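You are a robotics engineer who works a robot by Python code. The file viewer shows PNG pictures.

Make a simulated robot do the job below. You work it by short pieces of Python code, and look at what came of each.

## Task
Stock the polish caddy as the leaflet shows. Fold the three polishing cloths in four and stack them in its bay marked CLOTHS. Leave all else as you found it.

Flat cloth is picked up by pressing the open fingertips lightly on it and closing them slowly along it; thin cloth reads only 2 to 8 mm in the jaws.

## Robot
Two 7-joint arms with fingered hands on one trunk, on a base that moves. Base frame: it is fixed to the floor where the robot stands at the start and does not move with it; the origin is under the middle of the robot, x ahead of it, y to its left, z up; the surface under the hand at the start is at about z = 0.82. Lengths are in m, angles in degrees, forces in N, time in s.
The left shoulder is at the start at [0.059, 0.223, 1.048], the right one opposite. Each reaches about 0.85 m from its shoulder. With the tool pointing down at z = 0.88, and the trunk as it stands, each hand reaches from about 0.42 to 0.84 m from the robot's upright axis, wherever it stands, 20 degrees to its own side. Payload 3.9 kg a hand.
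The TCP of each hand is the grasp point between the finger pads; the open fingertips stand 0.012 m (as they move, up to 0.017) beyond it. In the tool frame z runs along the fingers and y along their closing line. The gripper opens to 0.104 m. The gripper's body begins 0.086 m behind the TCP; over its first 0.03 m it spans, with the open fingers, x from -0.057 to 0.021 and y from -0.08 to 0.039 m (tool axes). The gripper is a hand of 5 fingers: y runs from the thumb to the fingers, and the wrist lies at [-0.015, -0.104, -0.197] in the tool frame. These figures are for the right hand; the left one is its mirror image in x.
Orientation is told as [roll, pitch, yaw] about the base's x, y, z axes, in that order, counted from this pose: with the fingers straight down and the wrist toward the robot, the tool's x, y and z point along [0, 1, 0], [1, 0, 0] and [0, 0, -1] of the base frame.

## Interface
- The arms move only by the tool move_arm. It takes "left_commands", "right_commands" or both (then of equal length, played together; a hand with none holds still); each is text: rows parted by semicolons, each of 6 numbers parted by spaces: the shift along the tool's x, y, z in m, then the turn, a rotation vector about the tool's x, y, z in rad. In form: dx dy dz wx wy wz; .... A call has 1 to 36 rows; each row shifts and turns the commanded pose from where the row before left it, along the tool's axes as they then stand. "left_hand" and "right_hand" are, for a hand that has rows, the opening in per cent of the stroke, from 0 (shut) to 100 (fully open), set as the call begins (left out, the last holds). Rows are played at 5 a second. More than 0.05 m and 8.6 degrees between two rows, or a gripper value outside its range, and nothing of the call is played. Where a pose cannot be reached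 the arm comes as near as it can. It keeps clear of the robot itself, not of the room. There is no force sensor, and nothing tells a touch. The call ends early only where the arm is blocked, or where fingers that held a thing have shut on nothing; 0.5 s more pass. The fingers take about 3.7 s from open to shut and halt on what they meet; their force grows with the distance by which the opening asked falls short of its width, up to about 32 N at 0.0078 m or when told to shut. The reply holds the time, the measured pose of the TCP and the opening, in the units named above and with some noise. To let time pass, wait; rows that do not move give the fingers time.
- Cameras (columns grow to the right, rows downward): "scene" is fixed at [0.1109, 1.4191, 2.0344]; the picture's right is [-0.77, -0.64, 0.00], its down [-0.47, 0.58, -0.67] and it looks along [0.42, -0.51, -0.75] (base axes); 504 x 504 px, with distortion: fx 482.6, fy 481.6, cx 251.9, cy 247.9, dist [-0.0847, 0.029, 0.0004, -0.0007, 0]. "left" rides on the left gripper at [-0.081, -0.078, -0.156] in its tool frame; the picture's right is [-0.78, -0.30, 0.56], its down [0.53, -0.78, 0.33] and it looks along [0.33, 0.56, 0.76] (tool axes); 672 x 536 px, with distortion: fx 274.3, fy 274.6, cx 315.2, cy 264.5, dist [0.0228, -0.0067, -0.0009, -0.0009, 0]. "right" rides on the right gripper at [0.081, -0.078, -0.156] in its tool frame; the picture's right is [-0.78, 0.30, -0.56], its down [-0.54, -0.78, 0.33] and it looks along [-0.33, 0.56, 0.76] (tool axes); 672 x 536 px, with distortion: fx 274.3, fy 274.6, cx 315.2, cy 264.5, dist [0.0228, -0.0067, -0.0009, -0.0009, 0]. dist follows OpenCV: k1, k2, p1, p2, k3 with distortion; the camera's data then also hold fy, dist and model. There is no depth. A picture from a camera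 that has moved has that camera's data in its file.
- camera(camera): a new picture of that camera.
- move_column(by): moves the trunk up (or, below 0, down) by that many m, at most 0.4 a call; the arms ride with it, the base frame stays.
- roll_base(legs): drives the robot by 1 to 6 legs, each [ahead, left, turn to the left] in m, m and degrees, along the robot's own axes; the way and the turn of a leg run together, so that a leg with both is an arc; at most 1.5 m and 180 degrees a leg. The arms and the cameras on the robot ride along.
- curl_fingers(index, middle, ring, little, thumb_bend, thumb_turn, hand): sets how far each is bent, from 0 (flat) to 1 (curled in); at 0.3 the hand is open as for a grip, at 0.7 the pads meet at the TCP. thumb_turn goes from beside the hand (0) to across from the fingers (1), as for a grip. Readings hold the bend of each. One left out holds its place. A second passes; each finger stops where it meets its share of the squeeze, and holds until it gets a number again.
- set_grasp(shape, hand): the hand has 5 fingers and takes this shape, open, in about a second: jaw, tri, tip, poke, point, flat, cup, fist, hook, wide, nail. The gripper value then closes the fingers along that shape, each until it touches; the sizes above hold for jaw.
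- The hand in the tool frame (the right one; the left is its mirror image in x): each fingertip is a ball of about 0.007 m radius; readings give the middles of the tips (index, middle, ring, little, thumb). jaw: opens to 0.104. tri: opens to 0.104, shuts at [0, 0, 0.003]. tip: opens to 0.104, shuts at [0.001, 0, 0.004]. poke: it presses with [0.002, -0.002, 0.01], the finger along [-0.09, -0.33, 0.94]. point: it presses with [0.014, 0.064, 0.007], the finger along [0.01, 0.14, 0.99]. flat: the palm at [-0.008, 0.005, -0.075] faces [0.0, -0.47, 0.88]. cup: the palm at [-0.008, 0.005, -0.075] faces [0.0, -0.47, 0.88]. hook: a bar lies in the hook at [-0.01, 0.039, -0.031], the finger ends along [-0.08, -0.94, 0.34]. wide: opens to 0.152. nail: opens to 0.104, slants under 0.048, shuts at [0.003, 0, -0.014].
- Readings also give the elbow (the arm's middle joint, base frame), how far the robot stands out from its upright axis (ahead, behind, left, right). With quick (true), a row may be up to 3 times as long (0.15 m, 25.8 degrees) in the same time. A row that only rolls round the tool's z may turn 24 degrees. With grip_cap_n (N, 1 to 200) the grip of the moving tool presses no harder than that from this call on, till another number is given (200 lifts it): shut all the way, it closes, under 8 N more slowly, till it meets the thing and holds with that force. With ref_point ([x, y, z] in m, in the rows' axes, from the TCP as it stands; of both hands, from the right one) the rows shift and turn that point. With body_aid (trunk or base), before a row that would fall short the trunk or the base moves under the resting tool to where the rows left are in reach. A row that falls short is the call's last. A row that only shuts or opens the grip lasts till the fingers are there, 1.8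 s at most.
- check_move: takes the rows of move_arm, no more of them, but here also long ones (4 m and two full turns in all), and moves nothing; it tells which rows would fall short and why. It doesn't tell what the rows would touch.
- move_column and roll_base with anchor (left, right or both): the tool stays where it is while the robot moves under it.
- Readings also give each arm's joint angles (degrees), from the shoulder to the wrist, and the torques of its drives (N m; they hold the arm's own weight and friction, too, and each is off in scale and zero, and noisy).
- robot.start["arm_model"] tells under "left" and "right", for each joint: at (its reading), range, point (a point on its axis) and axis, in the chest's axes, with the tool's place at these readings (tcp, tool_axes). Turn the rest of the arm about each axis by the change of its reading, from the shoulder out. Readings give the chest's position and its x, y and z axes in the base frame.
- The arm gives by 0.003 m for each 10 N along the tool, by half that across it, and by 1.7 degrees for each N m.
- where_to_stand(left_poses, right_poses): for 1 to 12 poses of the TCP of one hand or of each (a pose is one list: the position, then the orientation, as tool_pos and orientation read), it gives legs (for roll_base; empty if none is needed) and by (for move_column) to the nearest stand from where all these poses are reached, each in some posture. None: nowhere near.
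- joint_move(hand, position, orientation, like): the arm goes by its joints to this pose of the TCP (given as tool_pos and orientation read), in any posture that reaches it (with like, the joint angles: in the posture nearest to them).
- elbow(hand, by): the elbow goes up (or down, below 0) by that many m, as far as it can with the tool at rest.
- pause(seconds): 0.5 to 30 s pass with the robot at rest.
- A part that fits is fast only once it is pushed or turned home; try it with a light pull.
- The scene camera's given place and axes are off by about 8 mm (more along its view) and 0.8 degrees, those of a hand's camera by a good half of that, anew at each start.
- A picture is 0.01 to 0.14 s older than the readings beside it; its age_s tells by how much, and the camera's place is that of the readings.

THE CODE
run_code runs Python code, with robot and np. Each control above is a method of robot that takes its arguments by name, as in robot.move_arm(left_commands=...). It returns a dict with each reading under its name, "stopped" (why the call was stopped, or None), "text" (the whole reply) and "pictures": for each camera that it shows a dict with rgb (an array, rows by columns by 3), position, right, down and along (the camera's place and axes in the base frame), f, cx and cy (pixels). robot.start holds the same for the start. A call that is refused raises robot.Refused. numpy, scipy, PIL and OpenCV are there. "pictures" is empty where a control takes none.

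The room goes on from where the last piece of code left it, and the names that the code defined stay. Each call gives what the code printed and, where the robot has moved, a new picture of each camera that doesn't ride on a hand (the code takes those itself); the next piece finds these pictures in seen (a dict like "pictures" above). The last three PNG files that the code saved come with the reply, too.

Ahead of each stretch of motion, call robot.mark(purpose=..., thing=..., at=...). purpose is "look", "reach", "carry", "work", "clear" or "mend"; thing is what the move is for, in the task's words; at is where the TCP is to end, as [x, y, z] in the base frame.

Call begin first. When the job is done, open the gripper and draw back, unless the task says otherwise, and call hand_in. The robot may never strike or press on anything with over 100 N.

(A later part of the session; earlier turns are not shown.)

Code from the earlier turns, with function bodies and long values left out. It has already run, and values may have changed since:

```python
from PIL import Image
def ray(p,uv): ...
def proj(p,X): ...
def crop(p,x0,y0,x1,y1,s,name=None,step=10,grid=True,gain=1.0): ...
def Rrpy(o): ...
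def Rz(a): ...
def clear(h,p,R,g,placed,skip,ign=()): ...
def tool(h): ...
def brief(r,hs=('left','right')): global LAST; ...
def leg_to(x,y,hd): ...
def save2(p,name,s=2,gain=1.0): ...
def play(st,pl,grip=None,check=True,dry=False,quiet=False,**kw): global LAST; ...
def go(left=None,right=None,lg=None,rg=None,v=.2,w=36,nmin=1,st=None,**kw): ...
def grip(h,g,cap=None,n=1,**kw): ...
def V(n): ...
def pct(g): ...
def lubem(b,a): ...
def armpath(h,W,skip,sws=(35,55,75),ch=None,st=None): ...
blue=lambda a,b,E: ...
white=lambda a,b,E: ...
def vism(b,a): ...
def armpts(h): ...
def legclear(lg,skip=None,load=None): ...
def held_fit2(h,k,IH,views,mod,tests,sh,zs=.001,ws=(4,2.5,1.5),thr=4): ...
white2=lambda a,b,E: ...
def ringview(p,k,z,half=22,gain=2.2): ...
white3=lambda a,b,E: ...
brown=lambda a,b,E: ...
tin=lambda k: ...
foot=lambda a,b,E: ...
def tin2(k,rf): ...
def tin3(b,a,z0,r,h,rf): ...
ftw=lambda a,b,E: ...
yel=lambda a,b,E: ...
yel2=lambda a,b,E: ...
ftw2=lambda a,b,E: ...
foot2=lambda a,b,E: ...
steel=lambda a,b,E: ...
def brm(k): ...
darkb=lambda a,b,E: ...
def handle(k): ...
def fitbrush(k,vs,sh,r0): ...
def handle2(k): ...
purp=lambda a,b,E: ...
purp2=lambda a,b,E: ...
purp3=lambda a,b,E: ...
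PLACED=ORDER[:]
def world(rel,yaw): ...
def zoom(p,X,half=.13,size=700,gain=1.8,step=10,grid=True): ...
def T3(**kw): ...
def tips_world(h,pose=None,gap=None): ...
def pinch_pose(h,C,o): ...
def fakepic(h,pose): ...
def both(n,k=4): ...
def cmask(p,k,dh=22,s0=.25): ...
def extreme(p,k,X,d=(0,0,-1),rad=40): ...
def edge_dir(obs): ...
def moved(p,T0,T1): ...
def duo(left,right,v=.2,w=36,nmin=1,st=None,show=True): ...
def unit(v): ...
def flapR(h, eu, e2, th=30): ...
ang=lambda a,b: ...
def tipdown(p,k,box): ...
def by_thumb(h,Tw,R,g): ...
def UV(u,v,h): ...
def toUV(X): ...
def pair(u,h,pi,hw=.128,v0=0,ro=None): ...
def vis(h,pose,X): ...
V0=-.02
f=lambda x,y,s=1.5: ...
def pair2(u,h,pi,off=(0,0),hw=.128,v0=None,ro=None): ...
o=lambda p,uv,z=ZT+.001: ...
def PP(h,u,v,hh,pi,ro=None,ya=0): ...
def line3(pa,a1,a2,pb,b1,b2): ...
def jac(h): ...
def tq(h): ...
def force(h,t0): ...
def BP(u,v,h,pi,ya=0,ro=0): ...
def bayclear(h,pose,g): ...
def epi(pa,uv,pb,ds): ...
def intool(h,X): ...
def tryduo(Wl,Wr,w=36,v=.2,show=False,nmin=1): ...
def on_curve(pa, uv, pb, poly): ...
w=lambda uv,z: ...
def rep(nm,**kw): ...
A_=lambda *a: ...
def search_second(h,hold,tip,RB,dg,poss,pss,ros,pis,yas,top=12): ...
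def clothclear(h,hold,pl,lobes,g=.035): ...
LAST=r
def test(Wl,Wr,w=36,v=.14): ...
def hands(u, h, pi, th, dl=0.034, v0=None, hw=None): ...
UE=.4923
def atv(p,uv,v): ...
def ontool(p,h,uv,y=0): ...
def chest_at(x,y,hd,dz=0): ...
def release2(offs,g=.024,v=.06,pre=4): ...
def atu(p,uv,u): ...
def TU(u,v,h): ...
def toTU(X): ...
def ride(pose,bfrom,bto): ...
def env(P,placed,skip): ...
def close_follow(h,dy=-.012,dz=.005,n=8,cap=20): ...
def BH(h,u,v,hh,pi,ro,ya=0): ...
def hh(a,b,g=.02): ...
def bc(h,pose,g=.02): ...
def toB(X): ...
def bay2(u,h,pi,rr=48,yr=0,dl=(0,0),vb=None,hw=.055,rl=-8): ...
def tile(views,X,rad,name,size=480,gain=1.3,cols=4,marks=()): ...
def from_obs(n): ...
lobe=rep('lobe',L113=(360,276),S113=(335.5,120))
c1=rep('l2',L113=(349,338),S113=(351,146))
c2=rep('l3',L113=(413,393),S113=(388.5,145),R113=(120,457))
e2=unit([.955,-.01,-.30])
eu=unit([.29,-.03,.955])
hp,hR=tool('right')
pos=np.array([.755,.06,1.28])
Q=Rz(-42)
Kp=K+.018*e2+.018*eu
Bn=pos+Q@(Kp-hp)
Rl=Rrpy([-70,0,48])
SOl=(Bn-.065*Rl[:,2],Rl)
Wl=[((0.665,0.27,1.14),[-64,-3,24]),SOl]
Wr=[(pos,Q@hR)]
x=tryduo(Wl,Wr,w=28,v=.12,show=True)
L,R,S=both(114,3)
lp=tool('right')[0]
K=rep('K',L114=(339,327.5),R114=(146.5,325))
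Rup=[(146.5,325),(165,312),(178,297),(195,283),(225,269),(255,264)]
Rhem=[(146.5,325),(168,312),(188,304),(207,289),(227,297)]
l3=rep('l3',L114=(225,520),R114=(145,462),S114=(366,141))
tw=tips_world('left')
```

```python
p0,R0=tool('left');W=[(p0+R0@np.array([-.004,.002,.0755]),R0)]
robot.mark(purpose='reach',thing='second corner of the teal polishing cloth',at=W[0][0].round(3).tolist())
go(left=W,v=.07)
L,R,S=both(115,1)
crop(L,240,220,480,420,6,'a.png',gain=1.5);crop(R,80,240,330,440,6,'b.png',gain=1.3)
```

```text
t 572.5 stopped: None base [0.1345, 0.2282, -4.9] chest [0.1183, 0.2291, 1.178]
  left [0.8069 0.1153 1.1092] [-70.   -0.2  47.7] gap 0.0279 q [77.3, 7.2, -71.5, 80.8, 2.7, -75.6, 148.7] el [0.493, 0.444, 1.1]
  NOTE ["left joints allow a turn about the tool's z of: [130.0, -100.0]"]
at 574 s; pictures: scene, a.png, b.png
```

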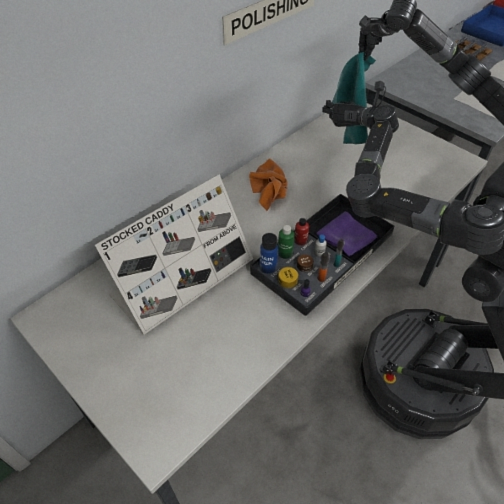

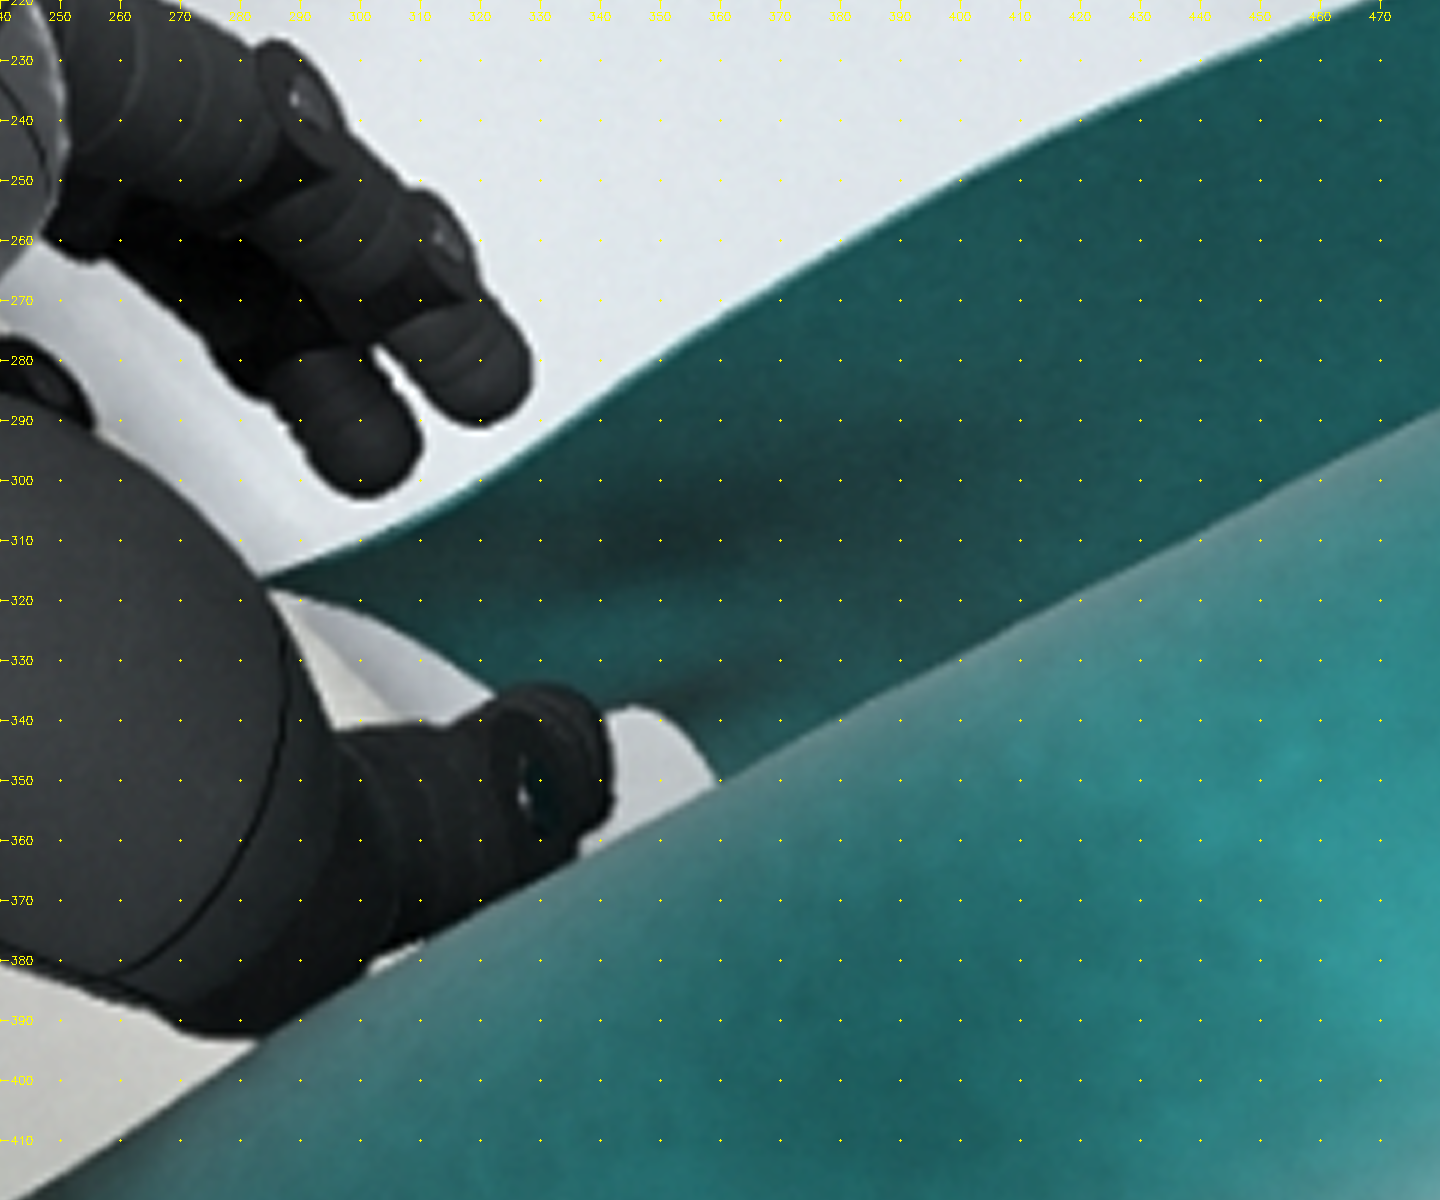

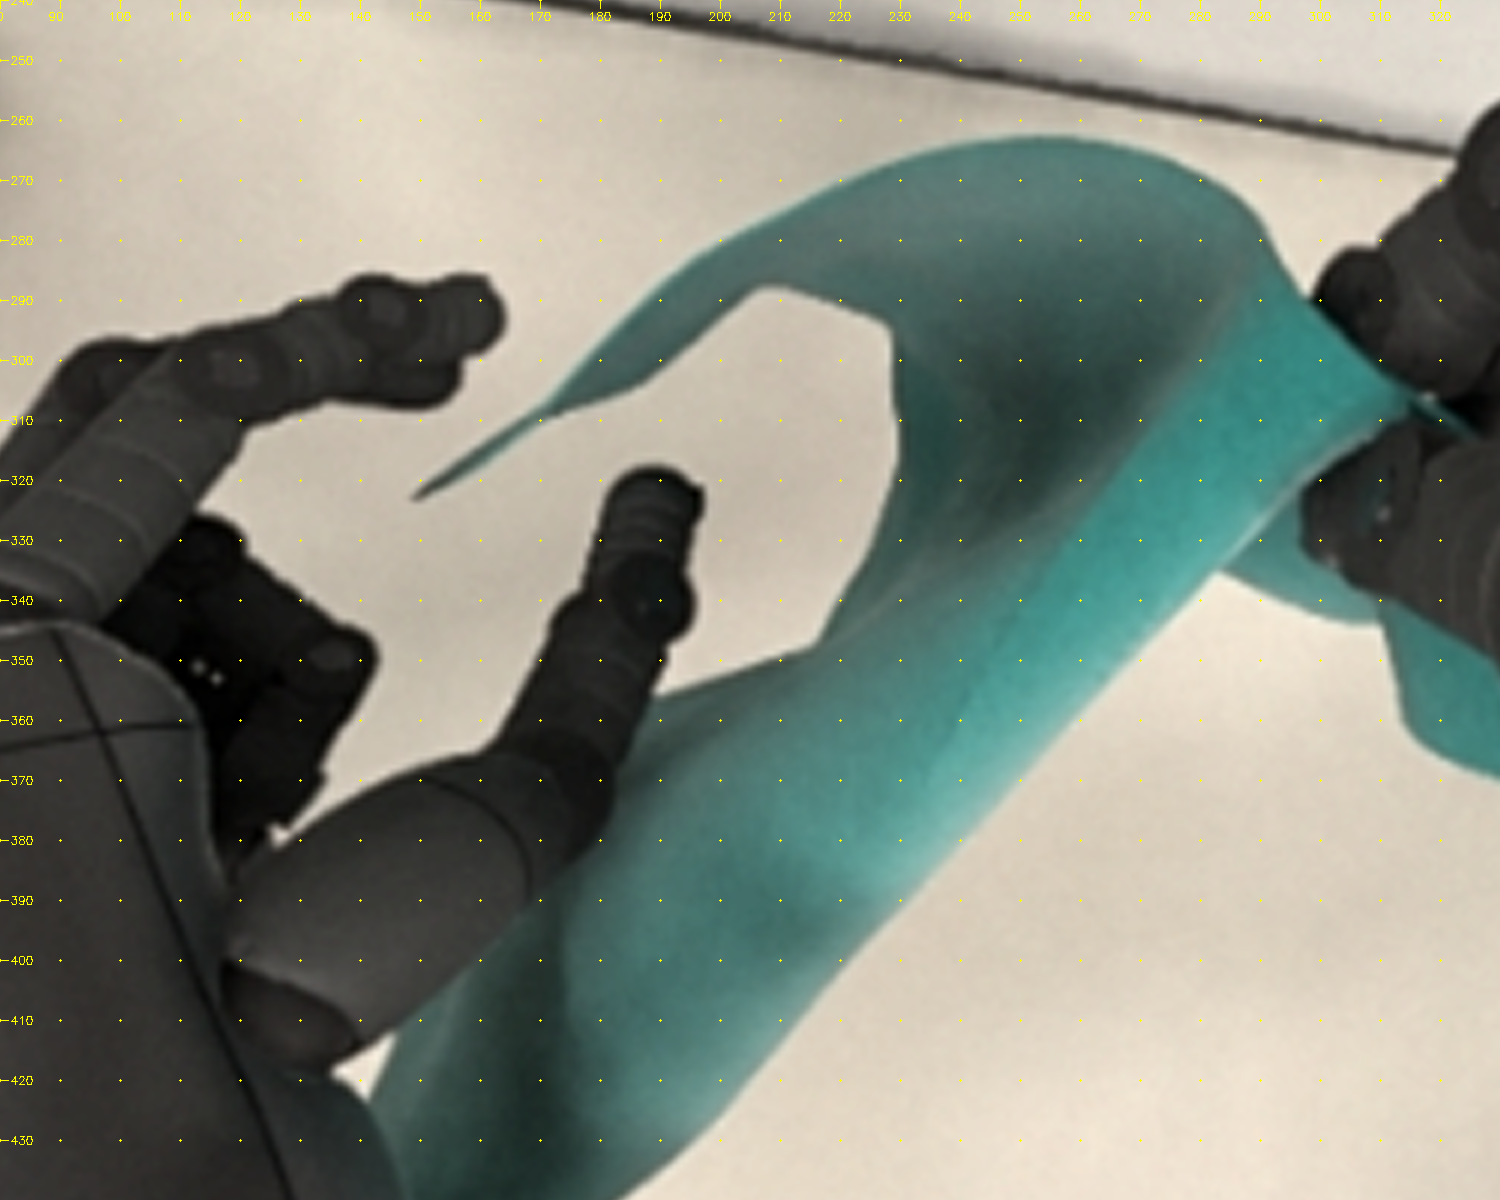

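```python
import inspect
robot.mark(purpose='reach',thing='second corner of the teal polishing cloth',at=[float(x) for x in tool('left')[0]])
r=grip('left',0,cap=20)
L,R,S=both(116)
Image.fromarray(np.hstack([crop(L,0,0,672,536,1.4,None,grid=False,gain=1.3),crop(R,0,0,672,536,1.4,None,grid=False,gain=1.3)])).save('a.png')
print(toUV(tool('left')[0]),toUV(tool('right')[0]))
```

```text
t 575.3 stopped: None base [0.1345, 0.2282, -4.9] chest [0.1183, 0.2292, 1.178]
  left [0.8068 0.1151 1.1091] [-70.   -0.2  47.7] gap 0.0 q [77.3, 7.1, -71.5, 80.8, 2.7, -75.6, 148.8] el [0.493, 0.443, 1.1]
  NOTE ["left joints allow a turn about the tool's z of: [130.0, -100.0]"]
  tips [[-0.01, 0.0015, 0.0037], [0.009, 0.0054, 0.0047], [0.0249, -0.007, -0.0547], [0.0361, -0.0078, -0.0624], [0.0011, -0.0081, 0.0054]] bend [0.7, 0.7, 0.95, 0.96, 0.7, 1.0]
[ 0.6796 -0.0552  0.2869] [ 0.6321 -0.1158  0.4578]
at 579 s; pictures: scene, a.png
```

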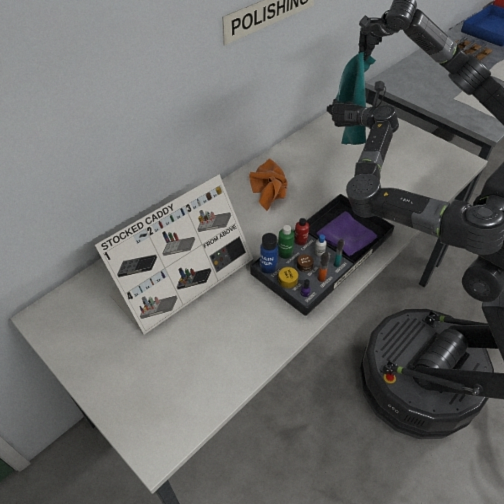

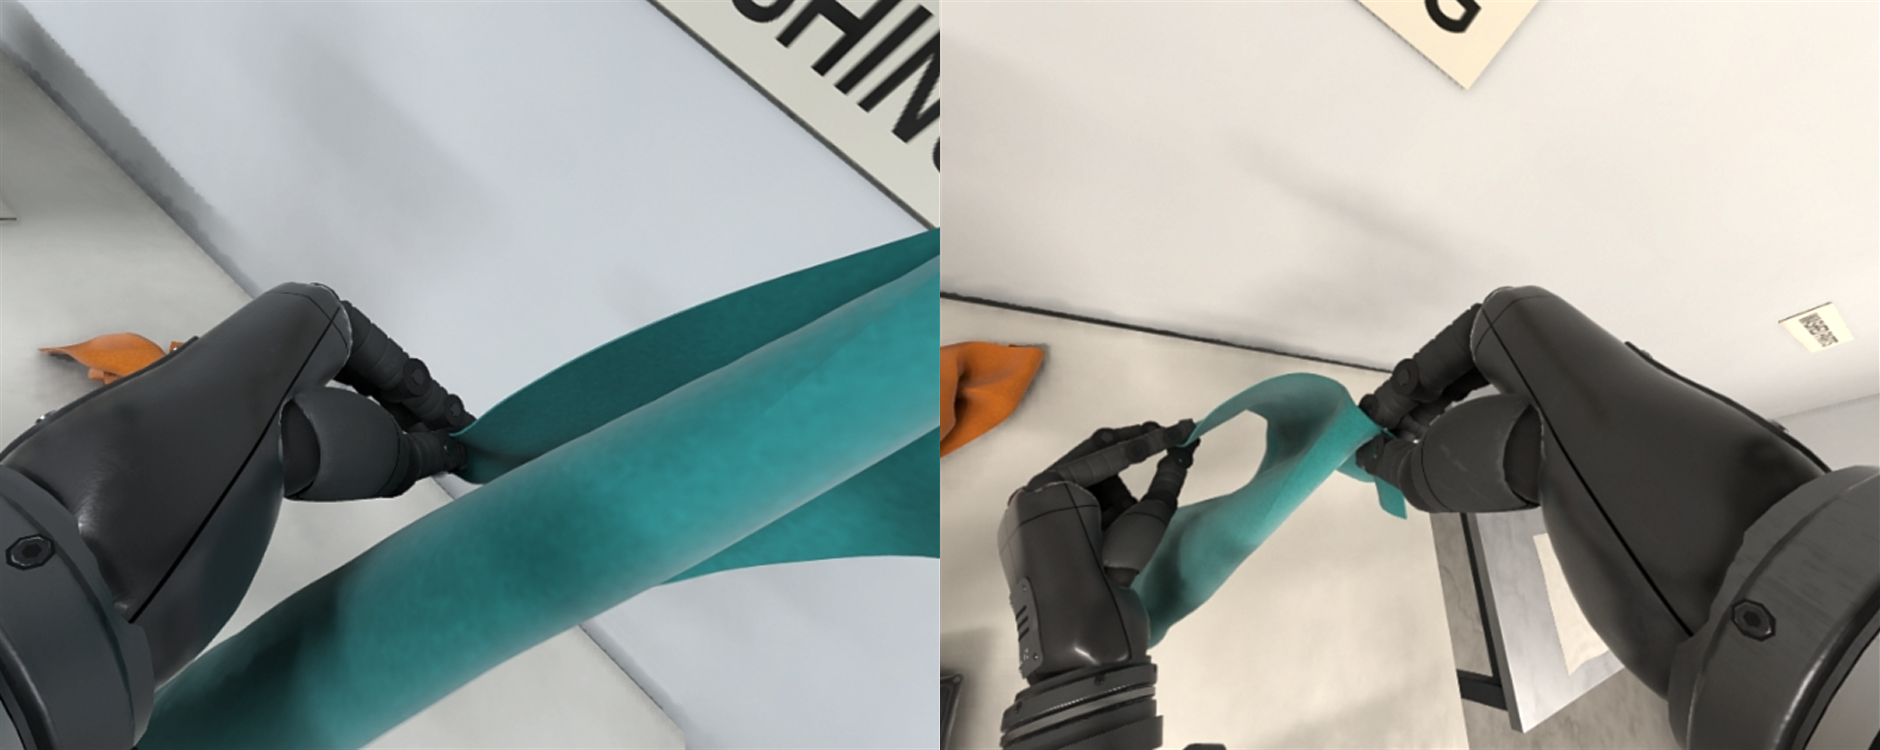

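```python
RO={'left':-12,'right':-3};HW=.115
Wl=[(UV(.62,.02,.345),Rrpy([-50,-4,30])),(UV(.53,.075,.38),Rrpy([-28,-7,10])),PP('left',.46,V0+HW,.385,-8)]
Wr=[(UV(.58,-.125,.45),Rrpy([-1,-6,-22])),(UV(.52,-.13,.415),Rrpy([-2,-7,-12])),PP('right',.46,V0-HW,.385,-8)]
x=tryduo(Wl,Wr,show=True)
```

```text
dist [185, 182, 181, 182, 185, 189, 194, 201, 208, 216, 223, 228, 231]
clear 21 rows 13
{'left': [27, 30, 30, 30, 30, 30, 30, 30, 30, 30, 30, 30, 30], 'right': [16, 16, 15, 15, 15, 16, 16, 17, 17, 17, 17, 18, 18]}
ok rows 13 dist 0.181 0.231
at 582 s; pictures: scene
```

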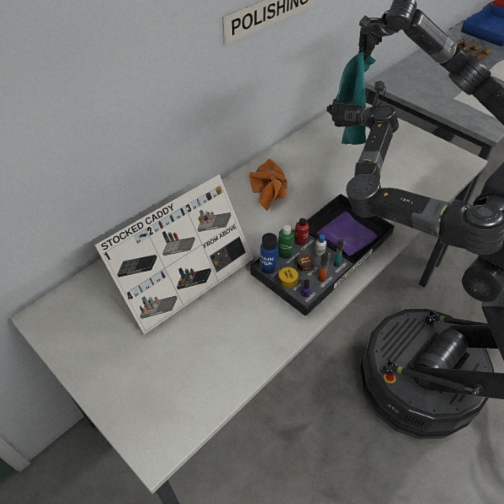

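```python
robot.mark(purpose='work',thing='teal polishing cloth: spread it by two corners',at=[float(v) for v in Wl[-1][0]])
r=play(*x)
robot.pause(seconds=1)
L,R,S=both(117)
Image.fromarray(np.hstack([crop(L,0,0,672,536,1.4,None,grid=False,gain=1.3),crop(R,0,0,672,536,1.4,None,grid=False,gain=1.3)])).save('a.png')
c=proj(S,UV(.46,V0,.25));crop(S,c[0]-70,c[1]-70,c[0]+70,c[1]+70,6,'b.png',gain=1.4)
```

```text
t 585.6 stopped: None base [0.1345, 0.2282, -4.9] chest [0.1169, 0.2296, 1.1781]
  left [0.5998 0.283  1.2107] [-12.3  -7.9  -4.6] gap 0.0 q [103.8, 38.2, -62.3, 113.9, 71.3, -95.7, 74.7] el [0.45, 0.614, 1.241]
  right [0.5808 0.0551 1.2098] [-3.  -7.8 -5. ] gap 0.0 q [112.4, 38.8, -72.0, 112.6, 72.1, -101.3, 67.5] el [0.368, -0.207, 1.276]
  NOTE ["left joints allow a turn about the tool's z of: [200.0, -140.0]", "right joints allow a turn about the tool's z of: [140.0, -170.0]"]
at 590 s; pictures: scene, a.png, b.png
```

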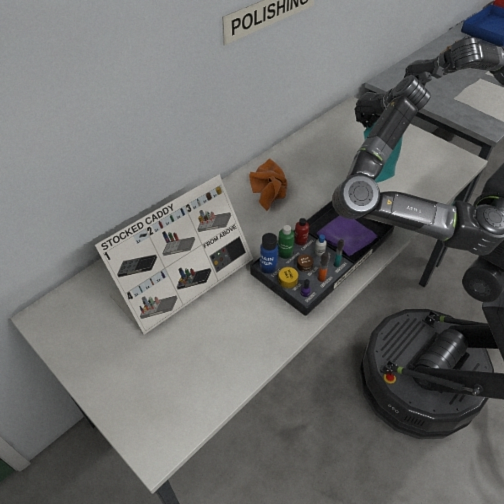

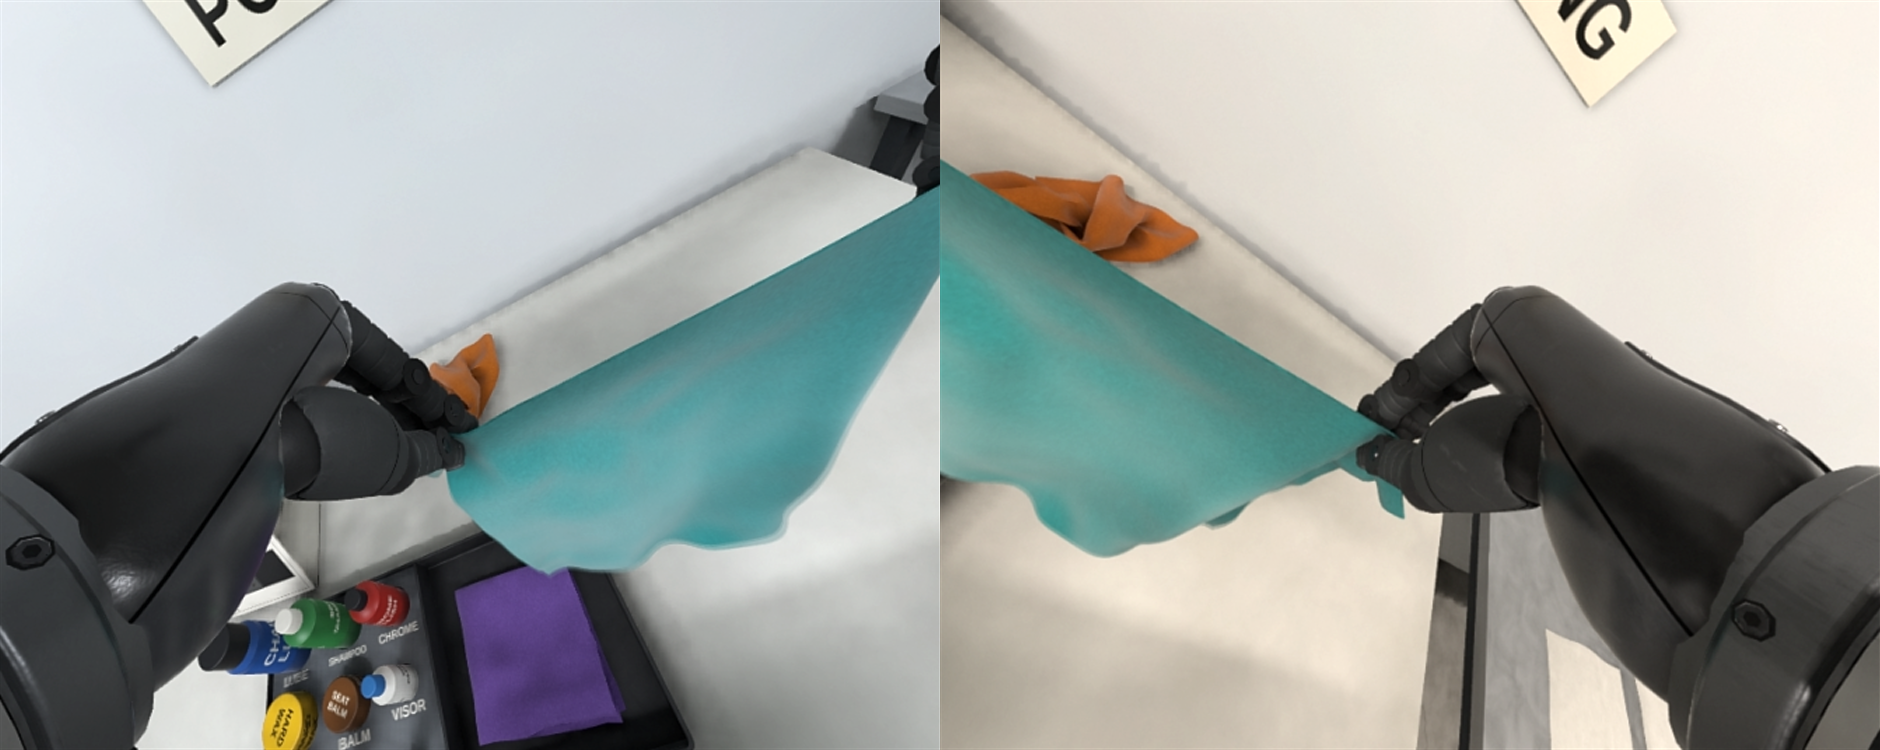

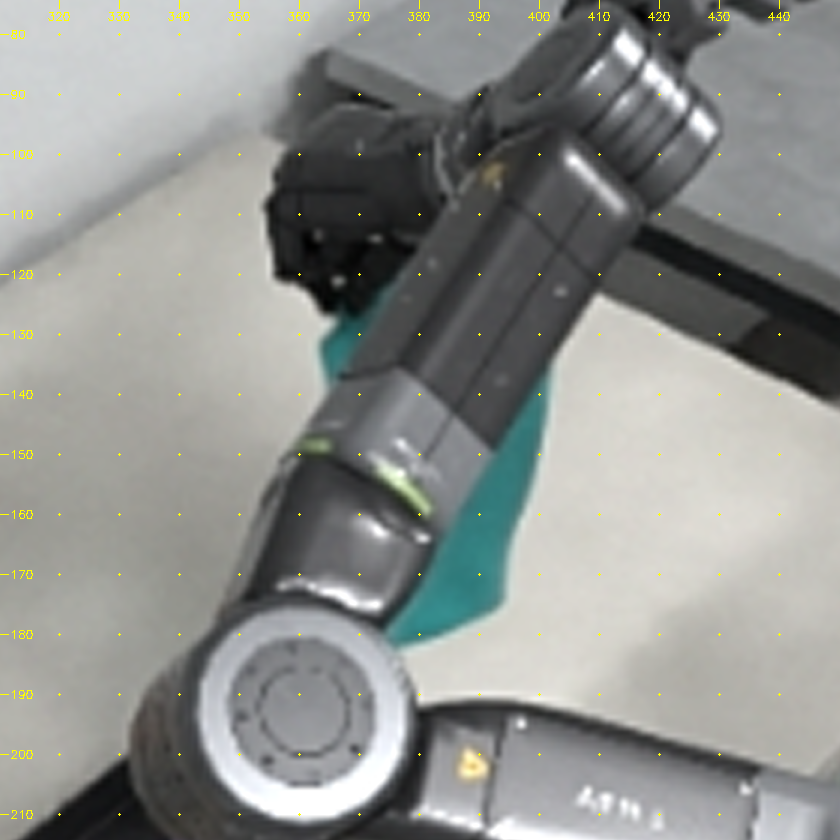

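```python
L,R,S=both(118,6)
Image.fromarray(np.vstack([np.hstack([crop(L,280,270,400,390,6,None,gain=1.5),crop(R,260,270,380,390,6,None,gain=1.5)]),np.hstack([crop(L,360,300,600,420,3,None,gain=1.3,step=20),crop(R,0,300,240,420,3,None,gain=1.3,step=20)])])).save('a.png')
lg=leg_to(-.136,-.025,-5);print(lg);legclear(lg)
```

```text
[-0.2476, -0.2756, -0.1]
leg [-0.2476, -0.2756, -0.1] clear (np.float64(0.2164291905975652), 'obr', np.float64(0.0))
at 596 s; pictures: a.png
```

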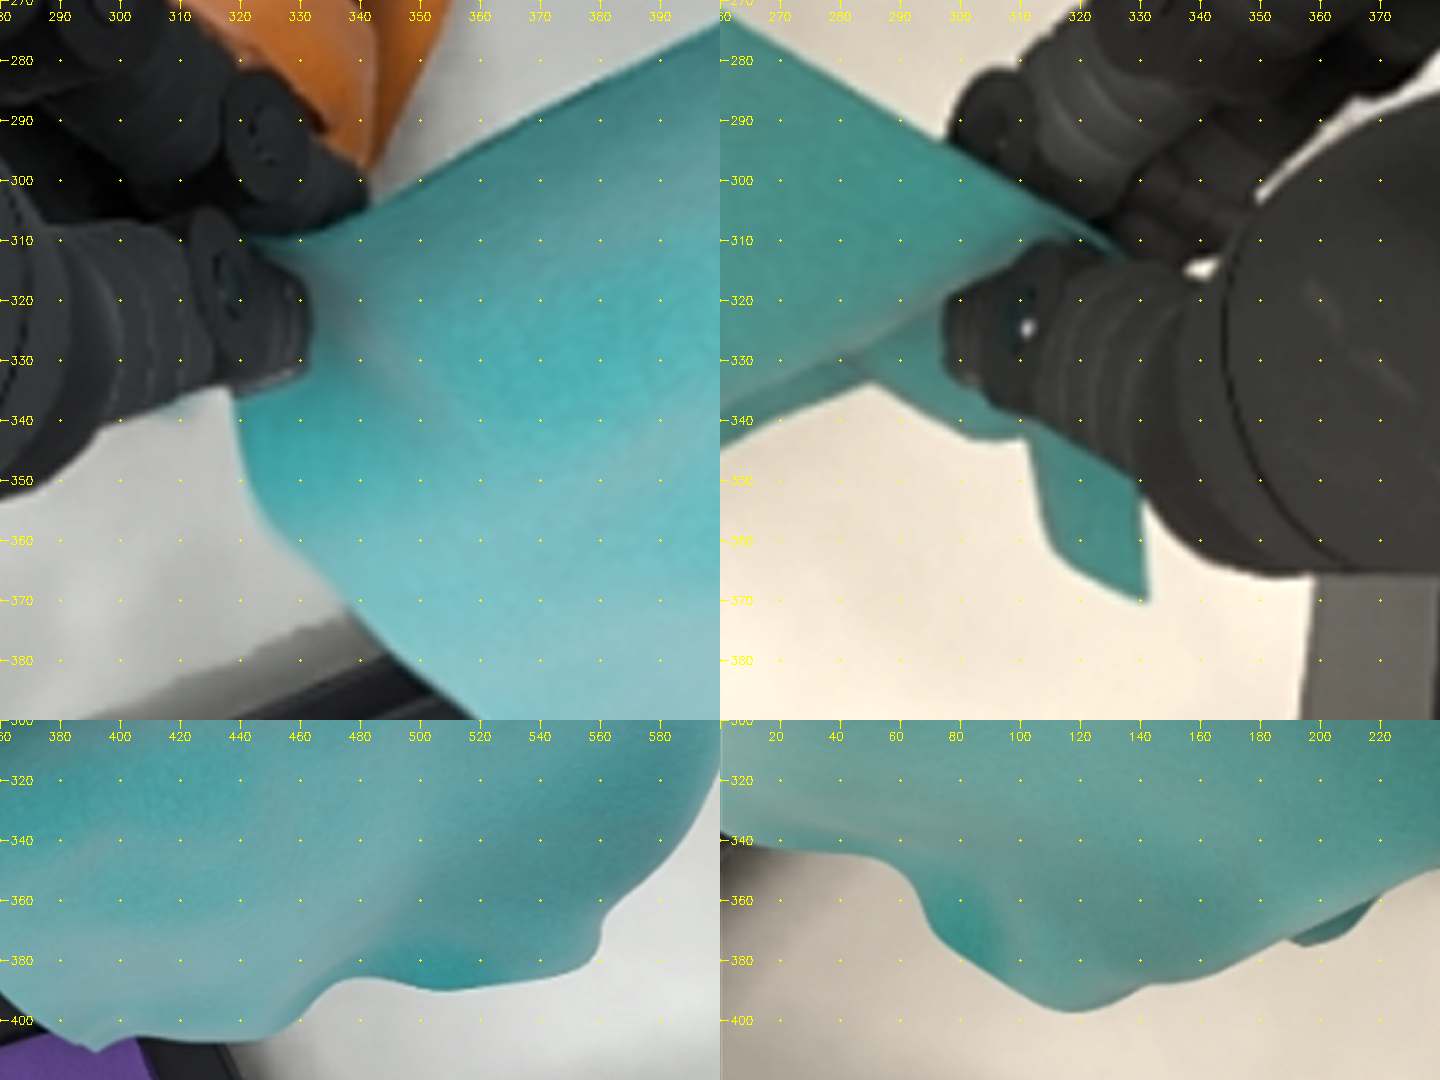

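```python
robot.mark(purpose='carry',thing='teal polishing cloth to the free table end for folding',at=[float(v) for v in ride(tool('right'),LAST['robot x, y, heading'],(-.136,-.025,-5))[0]])
r=robot.roll_base(legs=[lg]);brief(r)
r=robot.pause(seconds=1.5);LAST=r
L,R,S=both(119)
b=LAST['robot x, y, heading'];print(b)
print('edge u',toUV(TU(0,0,0)),toUV(TU(0,.15,0)),toUV(TU(0,-.15,0)))
Image.fromarray(np.hstack([crop(L,0,0,672,536,1.4,None,grid=False,gain=1.3),crop(R,0,0,672,536,1.4,None,grid=False,gain=1.3)])).save('a.png')
c=proj(S,UV(.46,V0,.25));crop(S,c[0]-60,c[1]-60,c[0]+60,c[1]+60,7,'b.png',gain=1.4)
```

```text
t 602.0 stopped: None base [-0.1363, -0.0216, -5.2] chest [-0.1521, -0.022, 1.1781]
  left [0.3319 0.031  1.2103] [-12.3  -7.9  -4.7] gap 0.0 q [103.8, 38.1, -62.3, 113.9, 71.3, -95.7, 74.7] el [0.183, 0.362, 1.241]
  right [ 0.3121 -0.1966  1.2105] [-2.9 -8.  -5.1] gap 0.0 q [112.5, 38.8, -71.9, 112.6, 72.1, -101.3, 67.6] el [0.099, -0.458, 1.276]
[-0.1363, -0.0215, -5.1]
edge u [ 0.4926 -0.0018  0.    ] [0.4921 0.1482 0.    ] [ 0.4931 -0.1518  0.    ]
at 607 s; pictures: scene, a.png, b.png
```

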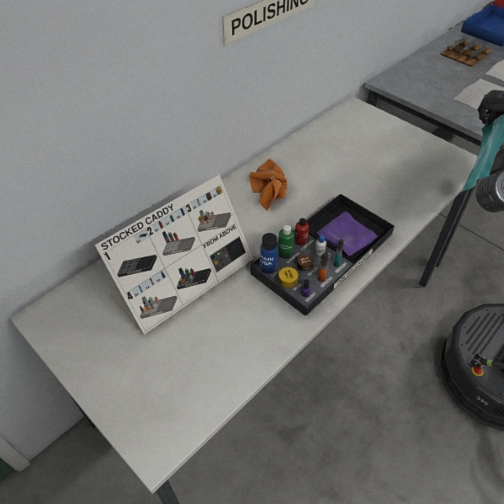

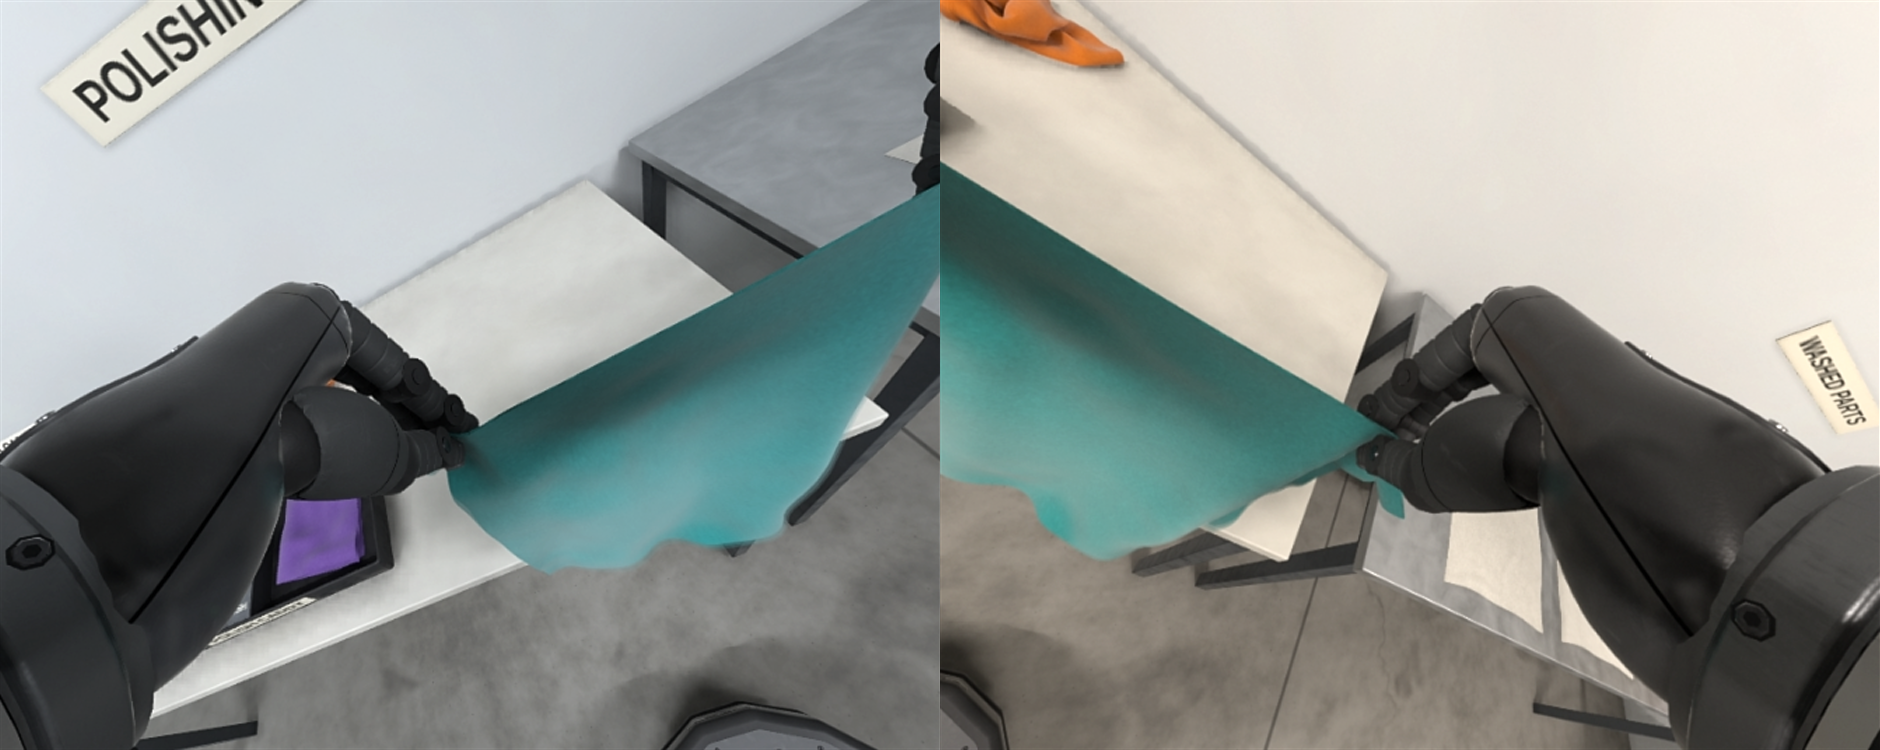

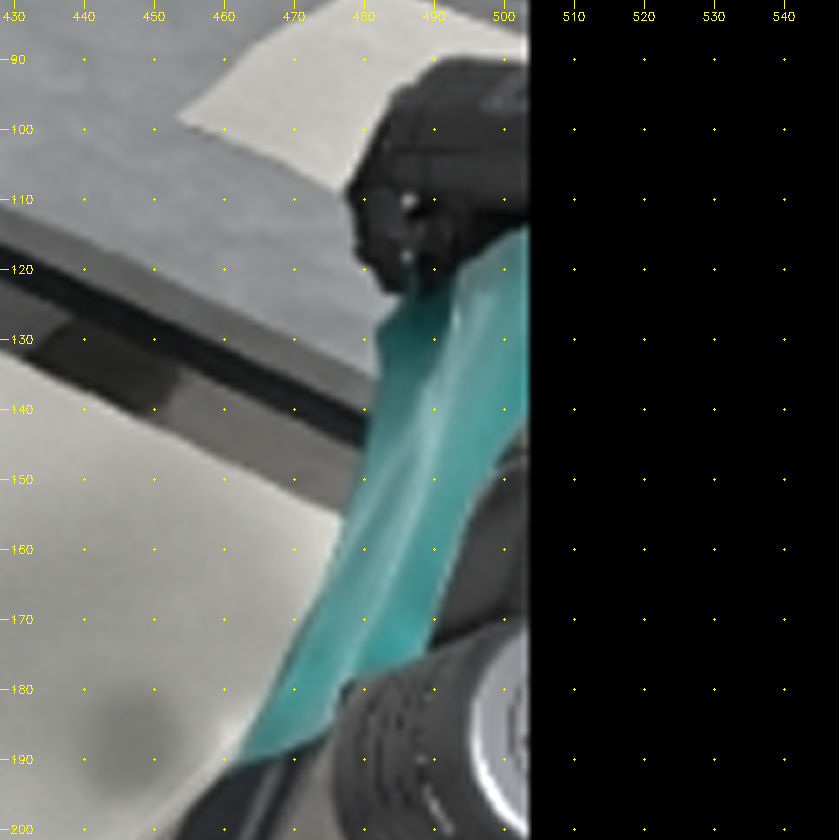

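```python
Image.fromarray(np.vstack([np.hstack([crop(L,340,300,610,430,3.5,None,gain=1.3,step=20),crop(R,0,300,270,430,3.5,None,gain=1.3,step=20)])])).save('a.png')
lp=tool('left')[0]
X=rep('BL',L119=(392,410),S119=(462.5,190));print(toUV(X))
for uv in [(392,410),(447,406),(480,385),(505,390),(555,383),(560,365)]:
    for u in (.44,.46,.48): print(uv,u,atu(L,uv,u).round(3))
X=rep('pk',L119=(555,384),R119=(118,397));print(toUV(X))
X=rep('valley',L119=(478,385),R119=(55,345));print(toUV(X))
```

```text
BL [0.3155 0.045  0.9463] err 0.0 rel [-0.016  0.014 -0.264] d 0.265
[0.4441 0.1064 0.124 ]
(392, 410) 0.44 [0.44  0.103 0.145]
(392, 410) 0.46 [0.46  0.118 0.043]
(392, 410) 0.48 [ 0.48   0.133 -0.06 ]
(447, 406) 0.44 [0.44  0.039 0.037]
(447, 406) 0.46 [ 0.46   0.037 -0.093]
(447, 406) 0.48 [ 0.48   0.035 -0.224]
(480, 385) 0.44 [ 0.44  -0.011  0.096]
(480, 385) 0.46 [ 0.46  -0.026 -0.019]
(480, 385) 0.48 [ 0.48  -0.041 -0.134]
(505, 390) 0.44 [ 0.44  -0.052 -0.008]
(505, 390) 0.46 [ 0.46  -0.078 -0.15 ]
(505, 390) 0.48 [ 0.48  -0.104 -0.292]
(555, 383) 0.44 [ 0.44  -0.152 -0.122]
(555, 383) 0.46 [ 0.46  -0.203 -0.293]
(555, 383) 0.48 [ 0.48  -0.255 -0.465]
(560, 365) 0.44 [ 0.44  -0.127  0.03 ]
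(560, 365) 0.46 [ 0.46  -0.172 -0.102]
(560, 365) 0.48 [ 0.48  -0.217 -0.234]
pk [ 0.2697 -0.1415  0.9251] err 1.9 rel [-0.062 -0.173 -0.285] d 0.339
[ 0.4151 -0.0834  0.1029]
valley [ 0.2962 -0.0632  0.9613] err 1.1 rel [-0.035 -0.094 -0.249] d 0.269
[ 0.4345 -0.0031  0.139 ]
at 609 s; pictures: a.png
```

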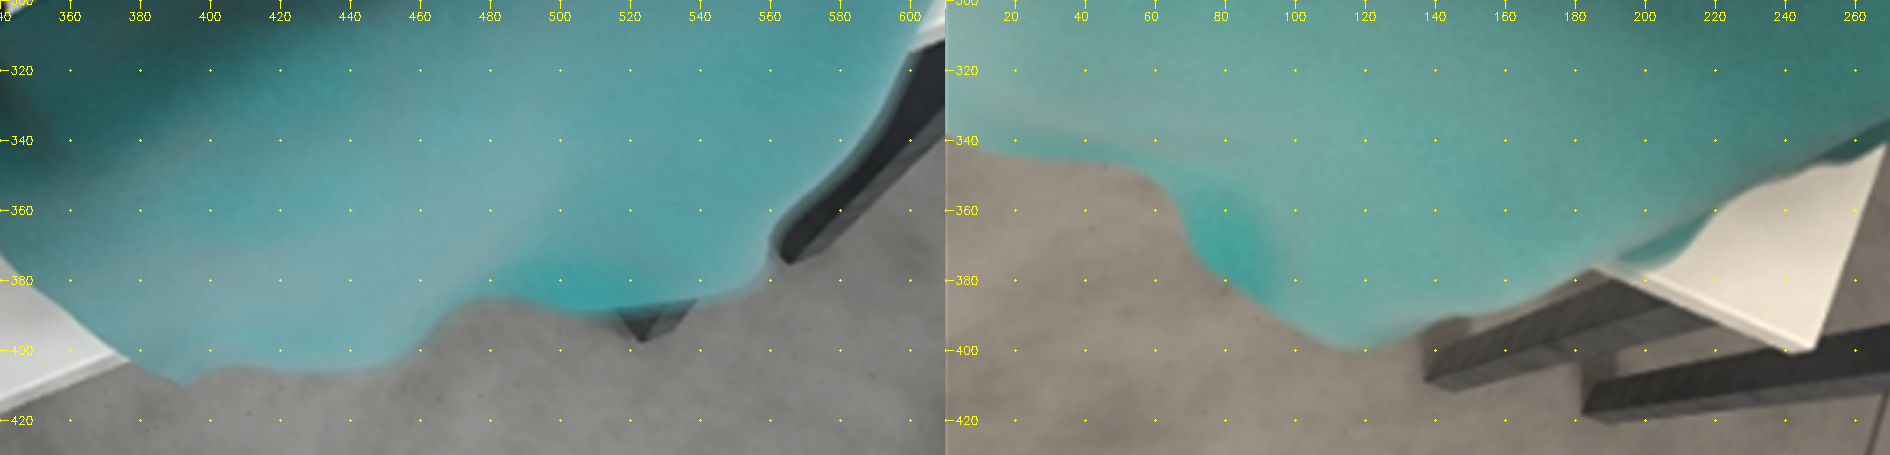

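```python
rp=tool('right')[0]
def atd(p,uv,C,d):
    r_=ray(p,np.array(uv,float))[0];t=np.arange(.05,.7,.0005);X=p['position']+t[:,None]*r_;D=np.linalg.norm(X-C,axis=1);i0=D.argmin();i=i0+np.abs(D[i0:]-d).argmin();return X[i]
print('pinch',toUV(rp))
for uv,ds in [((200,376),(.26,.275)),((208,374),(.24,.275)),((222,358),(.15,.2,.25)),((250,347),(.1,.15,.2)),((286,334),(.04,.06,.1)),((118,398),(.275,)),((150,388),(.275,)),((185,376),(.275,))]:
    print(uv,[toUV(atd(R,uv,rp,d)).round(3).tolist() for d in ds])
crop(R,130,290,350,410,7,'a.png',gain=1.3)
```

```text
pinch [ 0.4625 -0.1345  0.3883]
(200, 376) [[0.465, -0.152, 0.129], [0.469, -0.156, 0.114]]
(208, 374) [[0.466, -0.155, 0.149], [0.475, -0.164, 0.115]]
(222, 358) [[0.461, -0.136, 0.238], [0.478, -0.151, 0.189], [0.493, -0.165, 0.142]]
(250, 347) [[0.464, -0.14, 0.288], [0.483, -0.158, 0.242], [0.502, -0.176, 0.196]]
(286, 334) [[0.461, -0.14, 0.349], [0.471, -0.15, 0.331], [0.489, -0.167, 0.297]]
(118, 398) [[0.414, -0.082, 0.123]]
(150, 388) [[0.435, -0.107, 0.116]]
(185, 376) [[0.462, -0.138, 0.114]]
at 612 s; pictures: a.png
```

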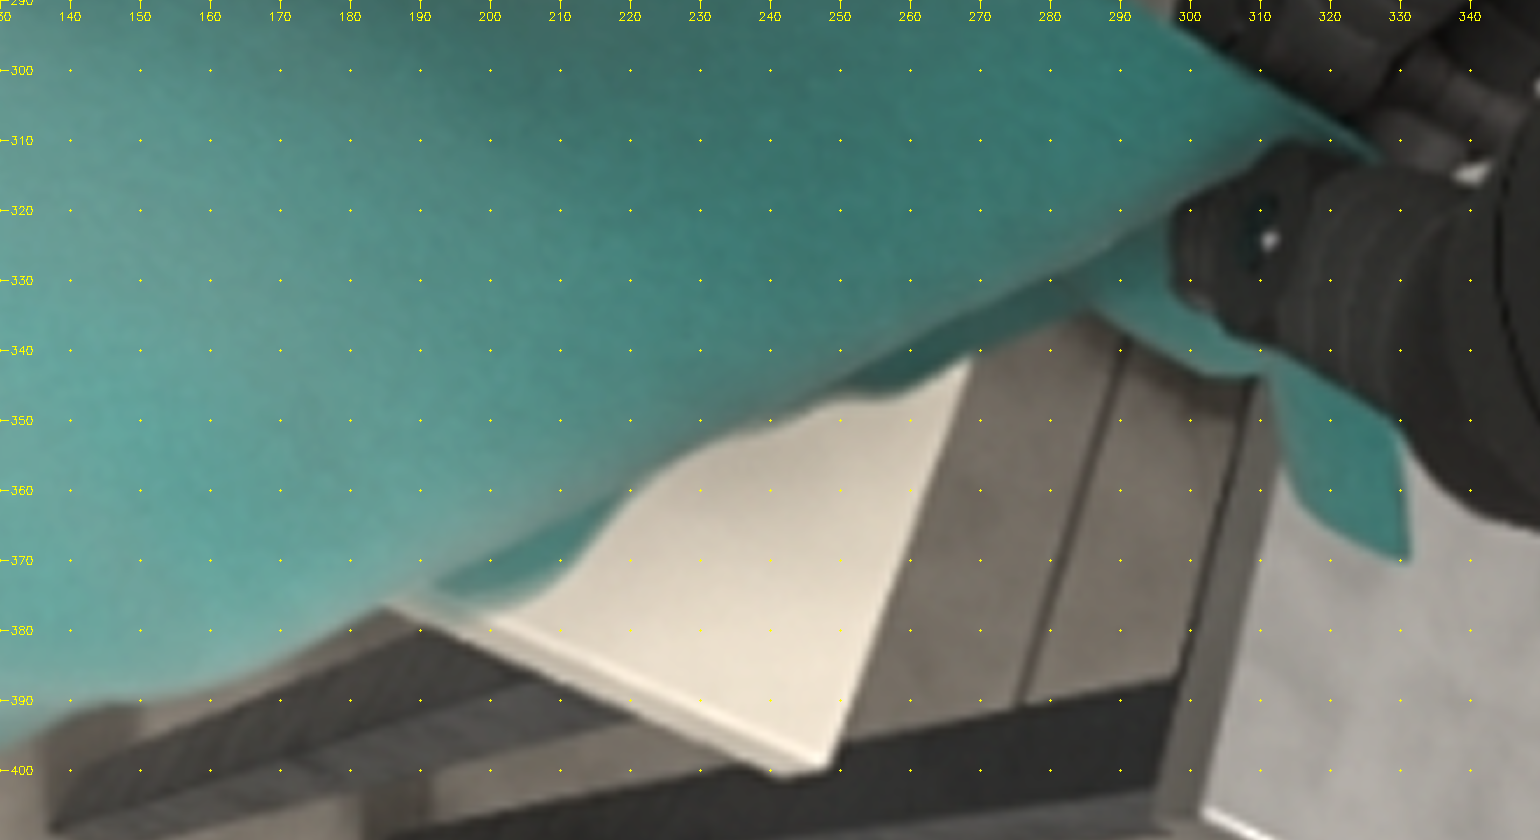

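```python
W=[hands(UE-.048,.30,-8,0,0),hands(UE-.04,.24,-8,0,0),hands(UE+.02,.228,-8,10,0),hands(UE+.082,.206,-7,25,0),hands(UE+.13,.157,-6,35,0),hands(UE+.168,.113,-5,45,0)]
x=tryduo([w[0] for w in W],[w[1] for w in W],v=.10,show=True)
```

```text
dist [229, 229, 230, 230, 231, 231, 231, 231, 231, 231, 231, 231, 231, 231, 231, 231, 231, 231, 231, 231, 231, 231]
clear 33 rows 22
{'left': [29, 26, 23, 21, 19, 17, 16, 16, 19, 23, 27, 30, 30, 30, 30, 30, 30, 30, 30, 30, 30, 30], 'right': [18, 18, 18, 19, 19, 18, 17, 17, 19, 23, 27, 30, 30, 30, 30, 30, 30, 30, 30, 30, 30, 30]}
ok rows 22 dist 0.229 0.231
at 615 s; pictures: scene
```

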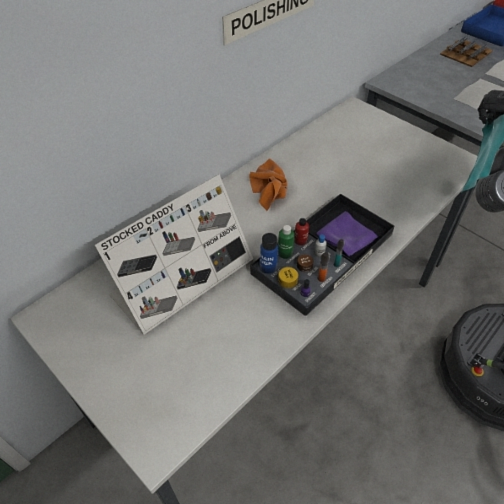

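```python
robot.mark(purpose='work',thing='teal polishing cloth: lay its lower half on the table',at=[float(v) for v in W[-1][1][0]])
r=play(*x)
L,R,S=both(120)
Image.fromarray(np.hstack([crop(L,0,0,672,536,1.4,None,grid=False,gain=1.3),crop(R,0,0,672,536,1.4,None,grid=False,gain=1.3)])).save('a.png')
c=proj(S,TU(.05,V0,.0));crop(S,c[0]-60,c[1]-60,c[0]+60,c[1]+60,7,'b.png',gain=1.4)
```

```text
t 620.5 stopped: None base [-0.1364, -0.0215, -5.1] chest [-0.1501, -0.0216, 1.1787]
  left [0.5304 0.0151 0.9391] [-12.1  -5.2  -4.9] gap 0.0 q [78.4, 27.5, -77.7, 75.9, 50.2, -56.8, 57.9] el [0.209, 0.306, 1.111]
  right [ 0.5095 -0.2146  0.9388] [-2.8 -5.1 -5.2] gap 0.0 q [85.2, 27.2, -87.5, 76.0, 47.8, -64.0, 57.5] el [0.154, -0.404, 1.142]
  NOTE ["left joints allow a turn about the tool's z of: [80.0, -80.0]", "right joints allow a turn about the tool's z of: [80.0, -80.0]"]
at 621 s; pictures: scene, a.png, b.png
```

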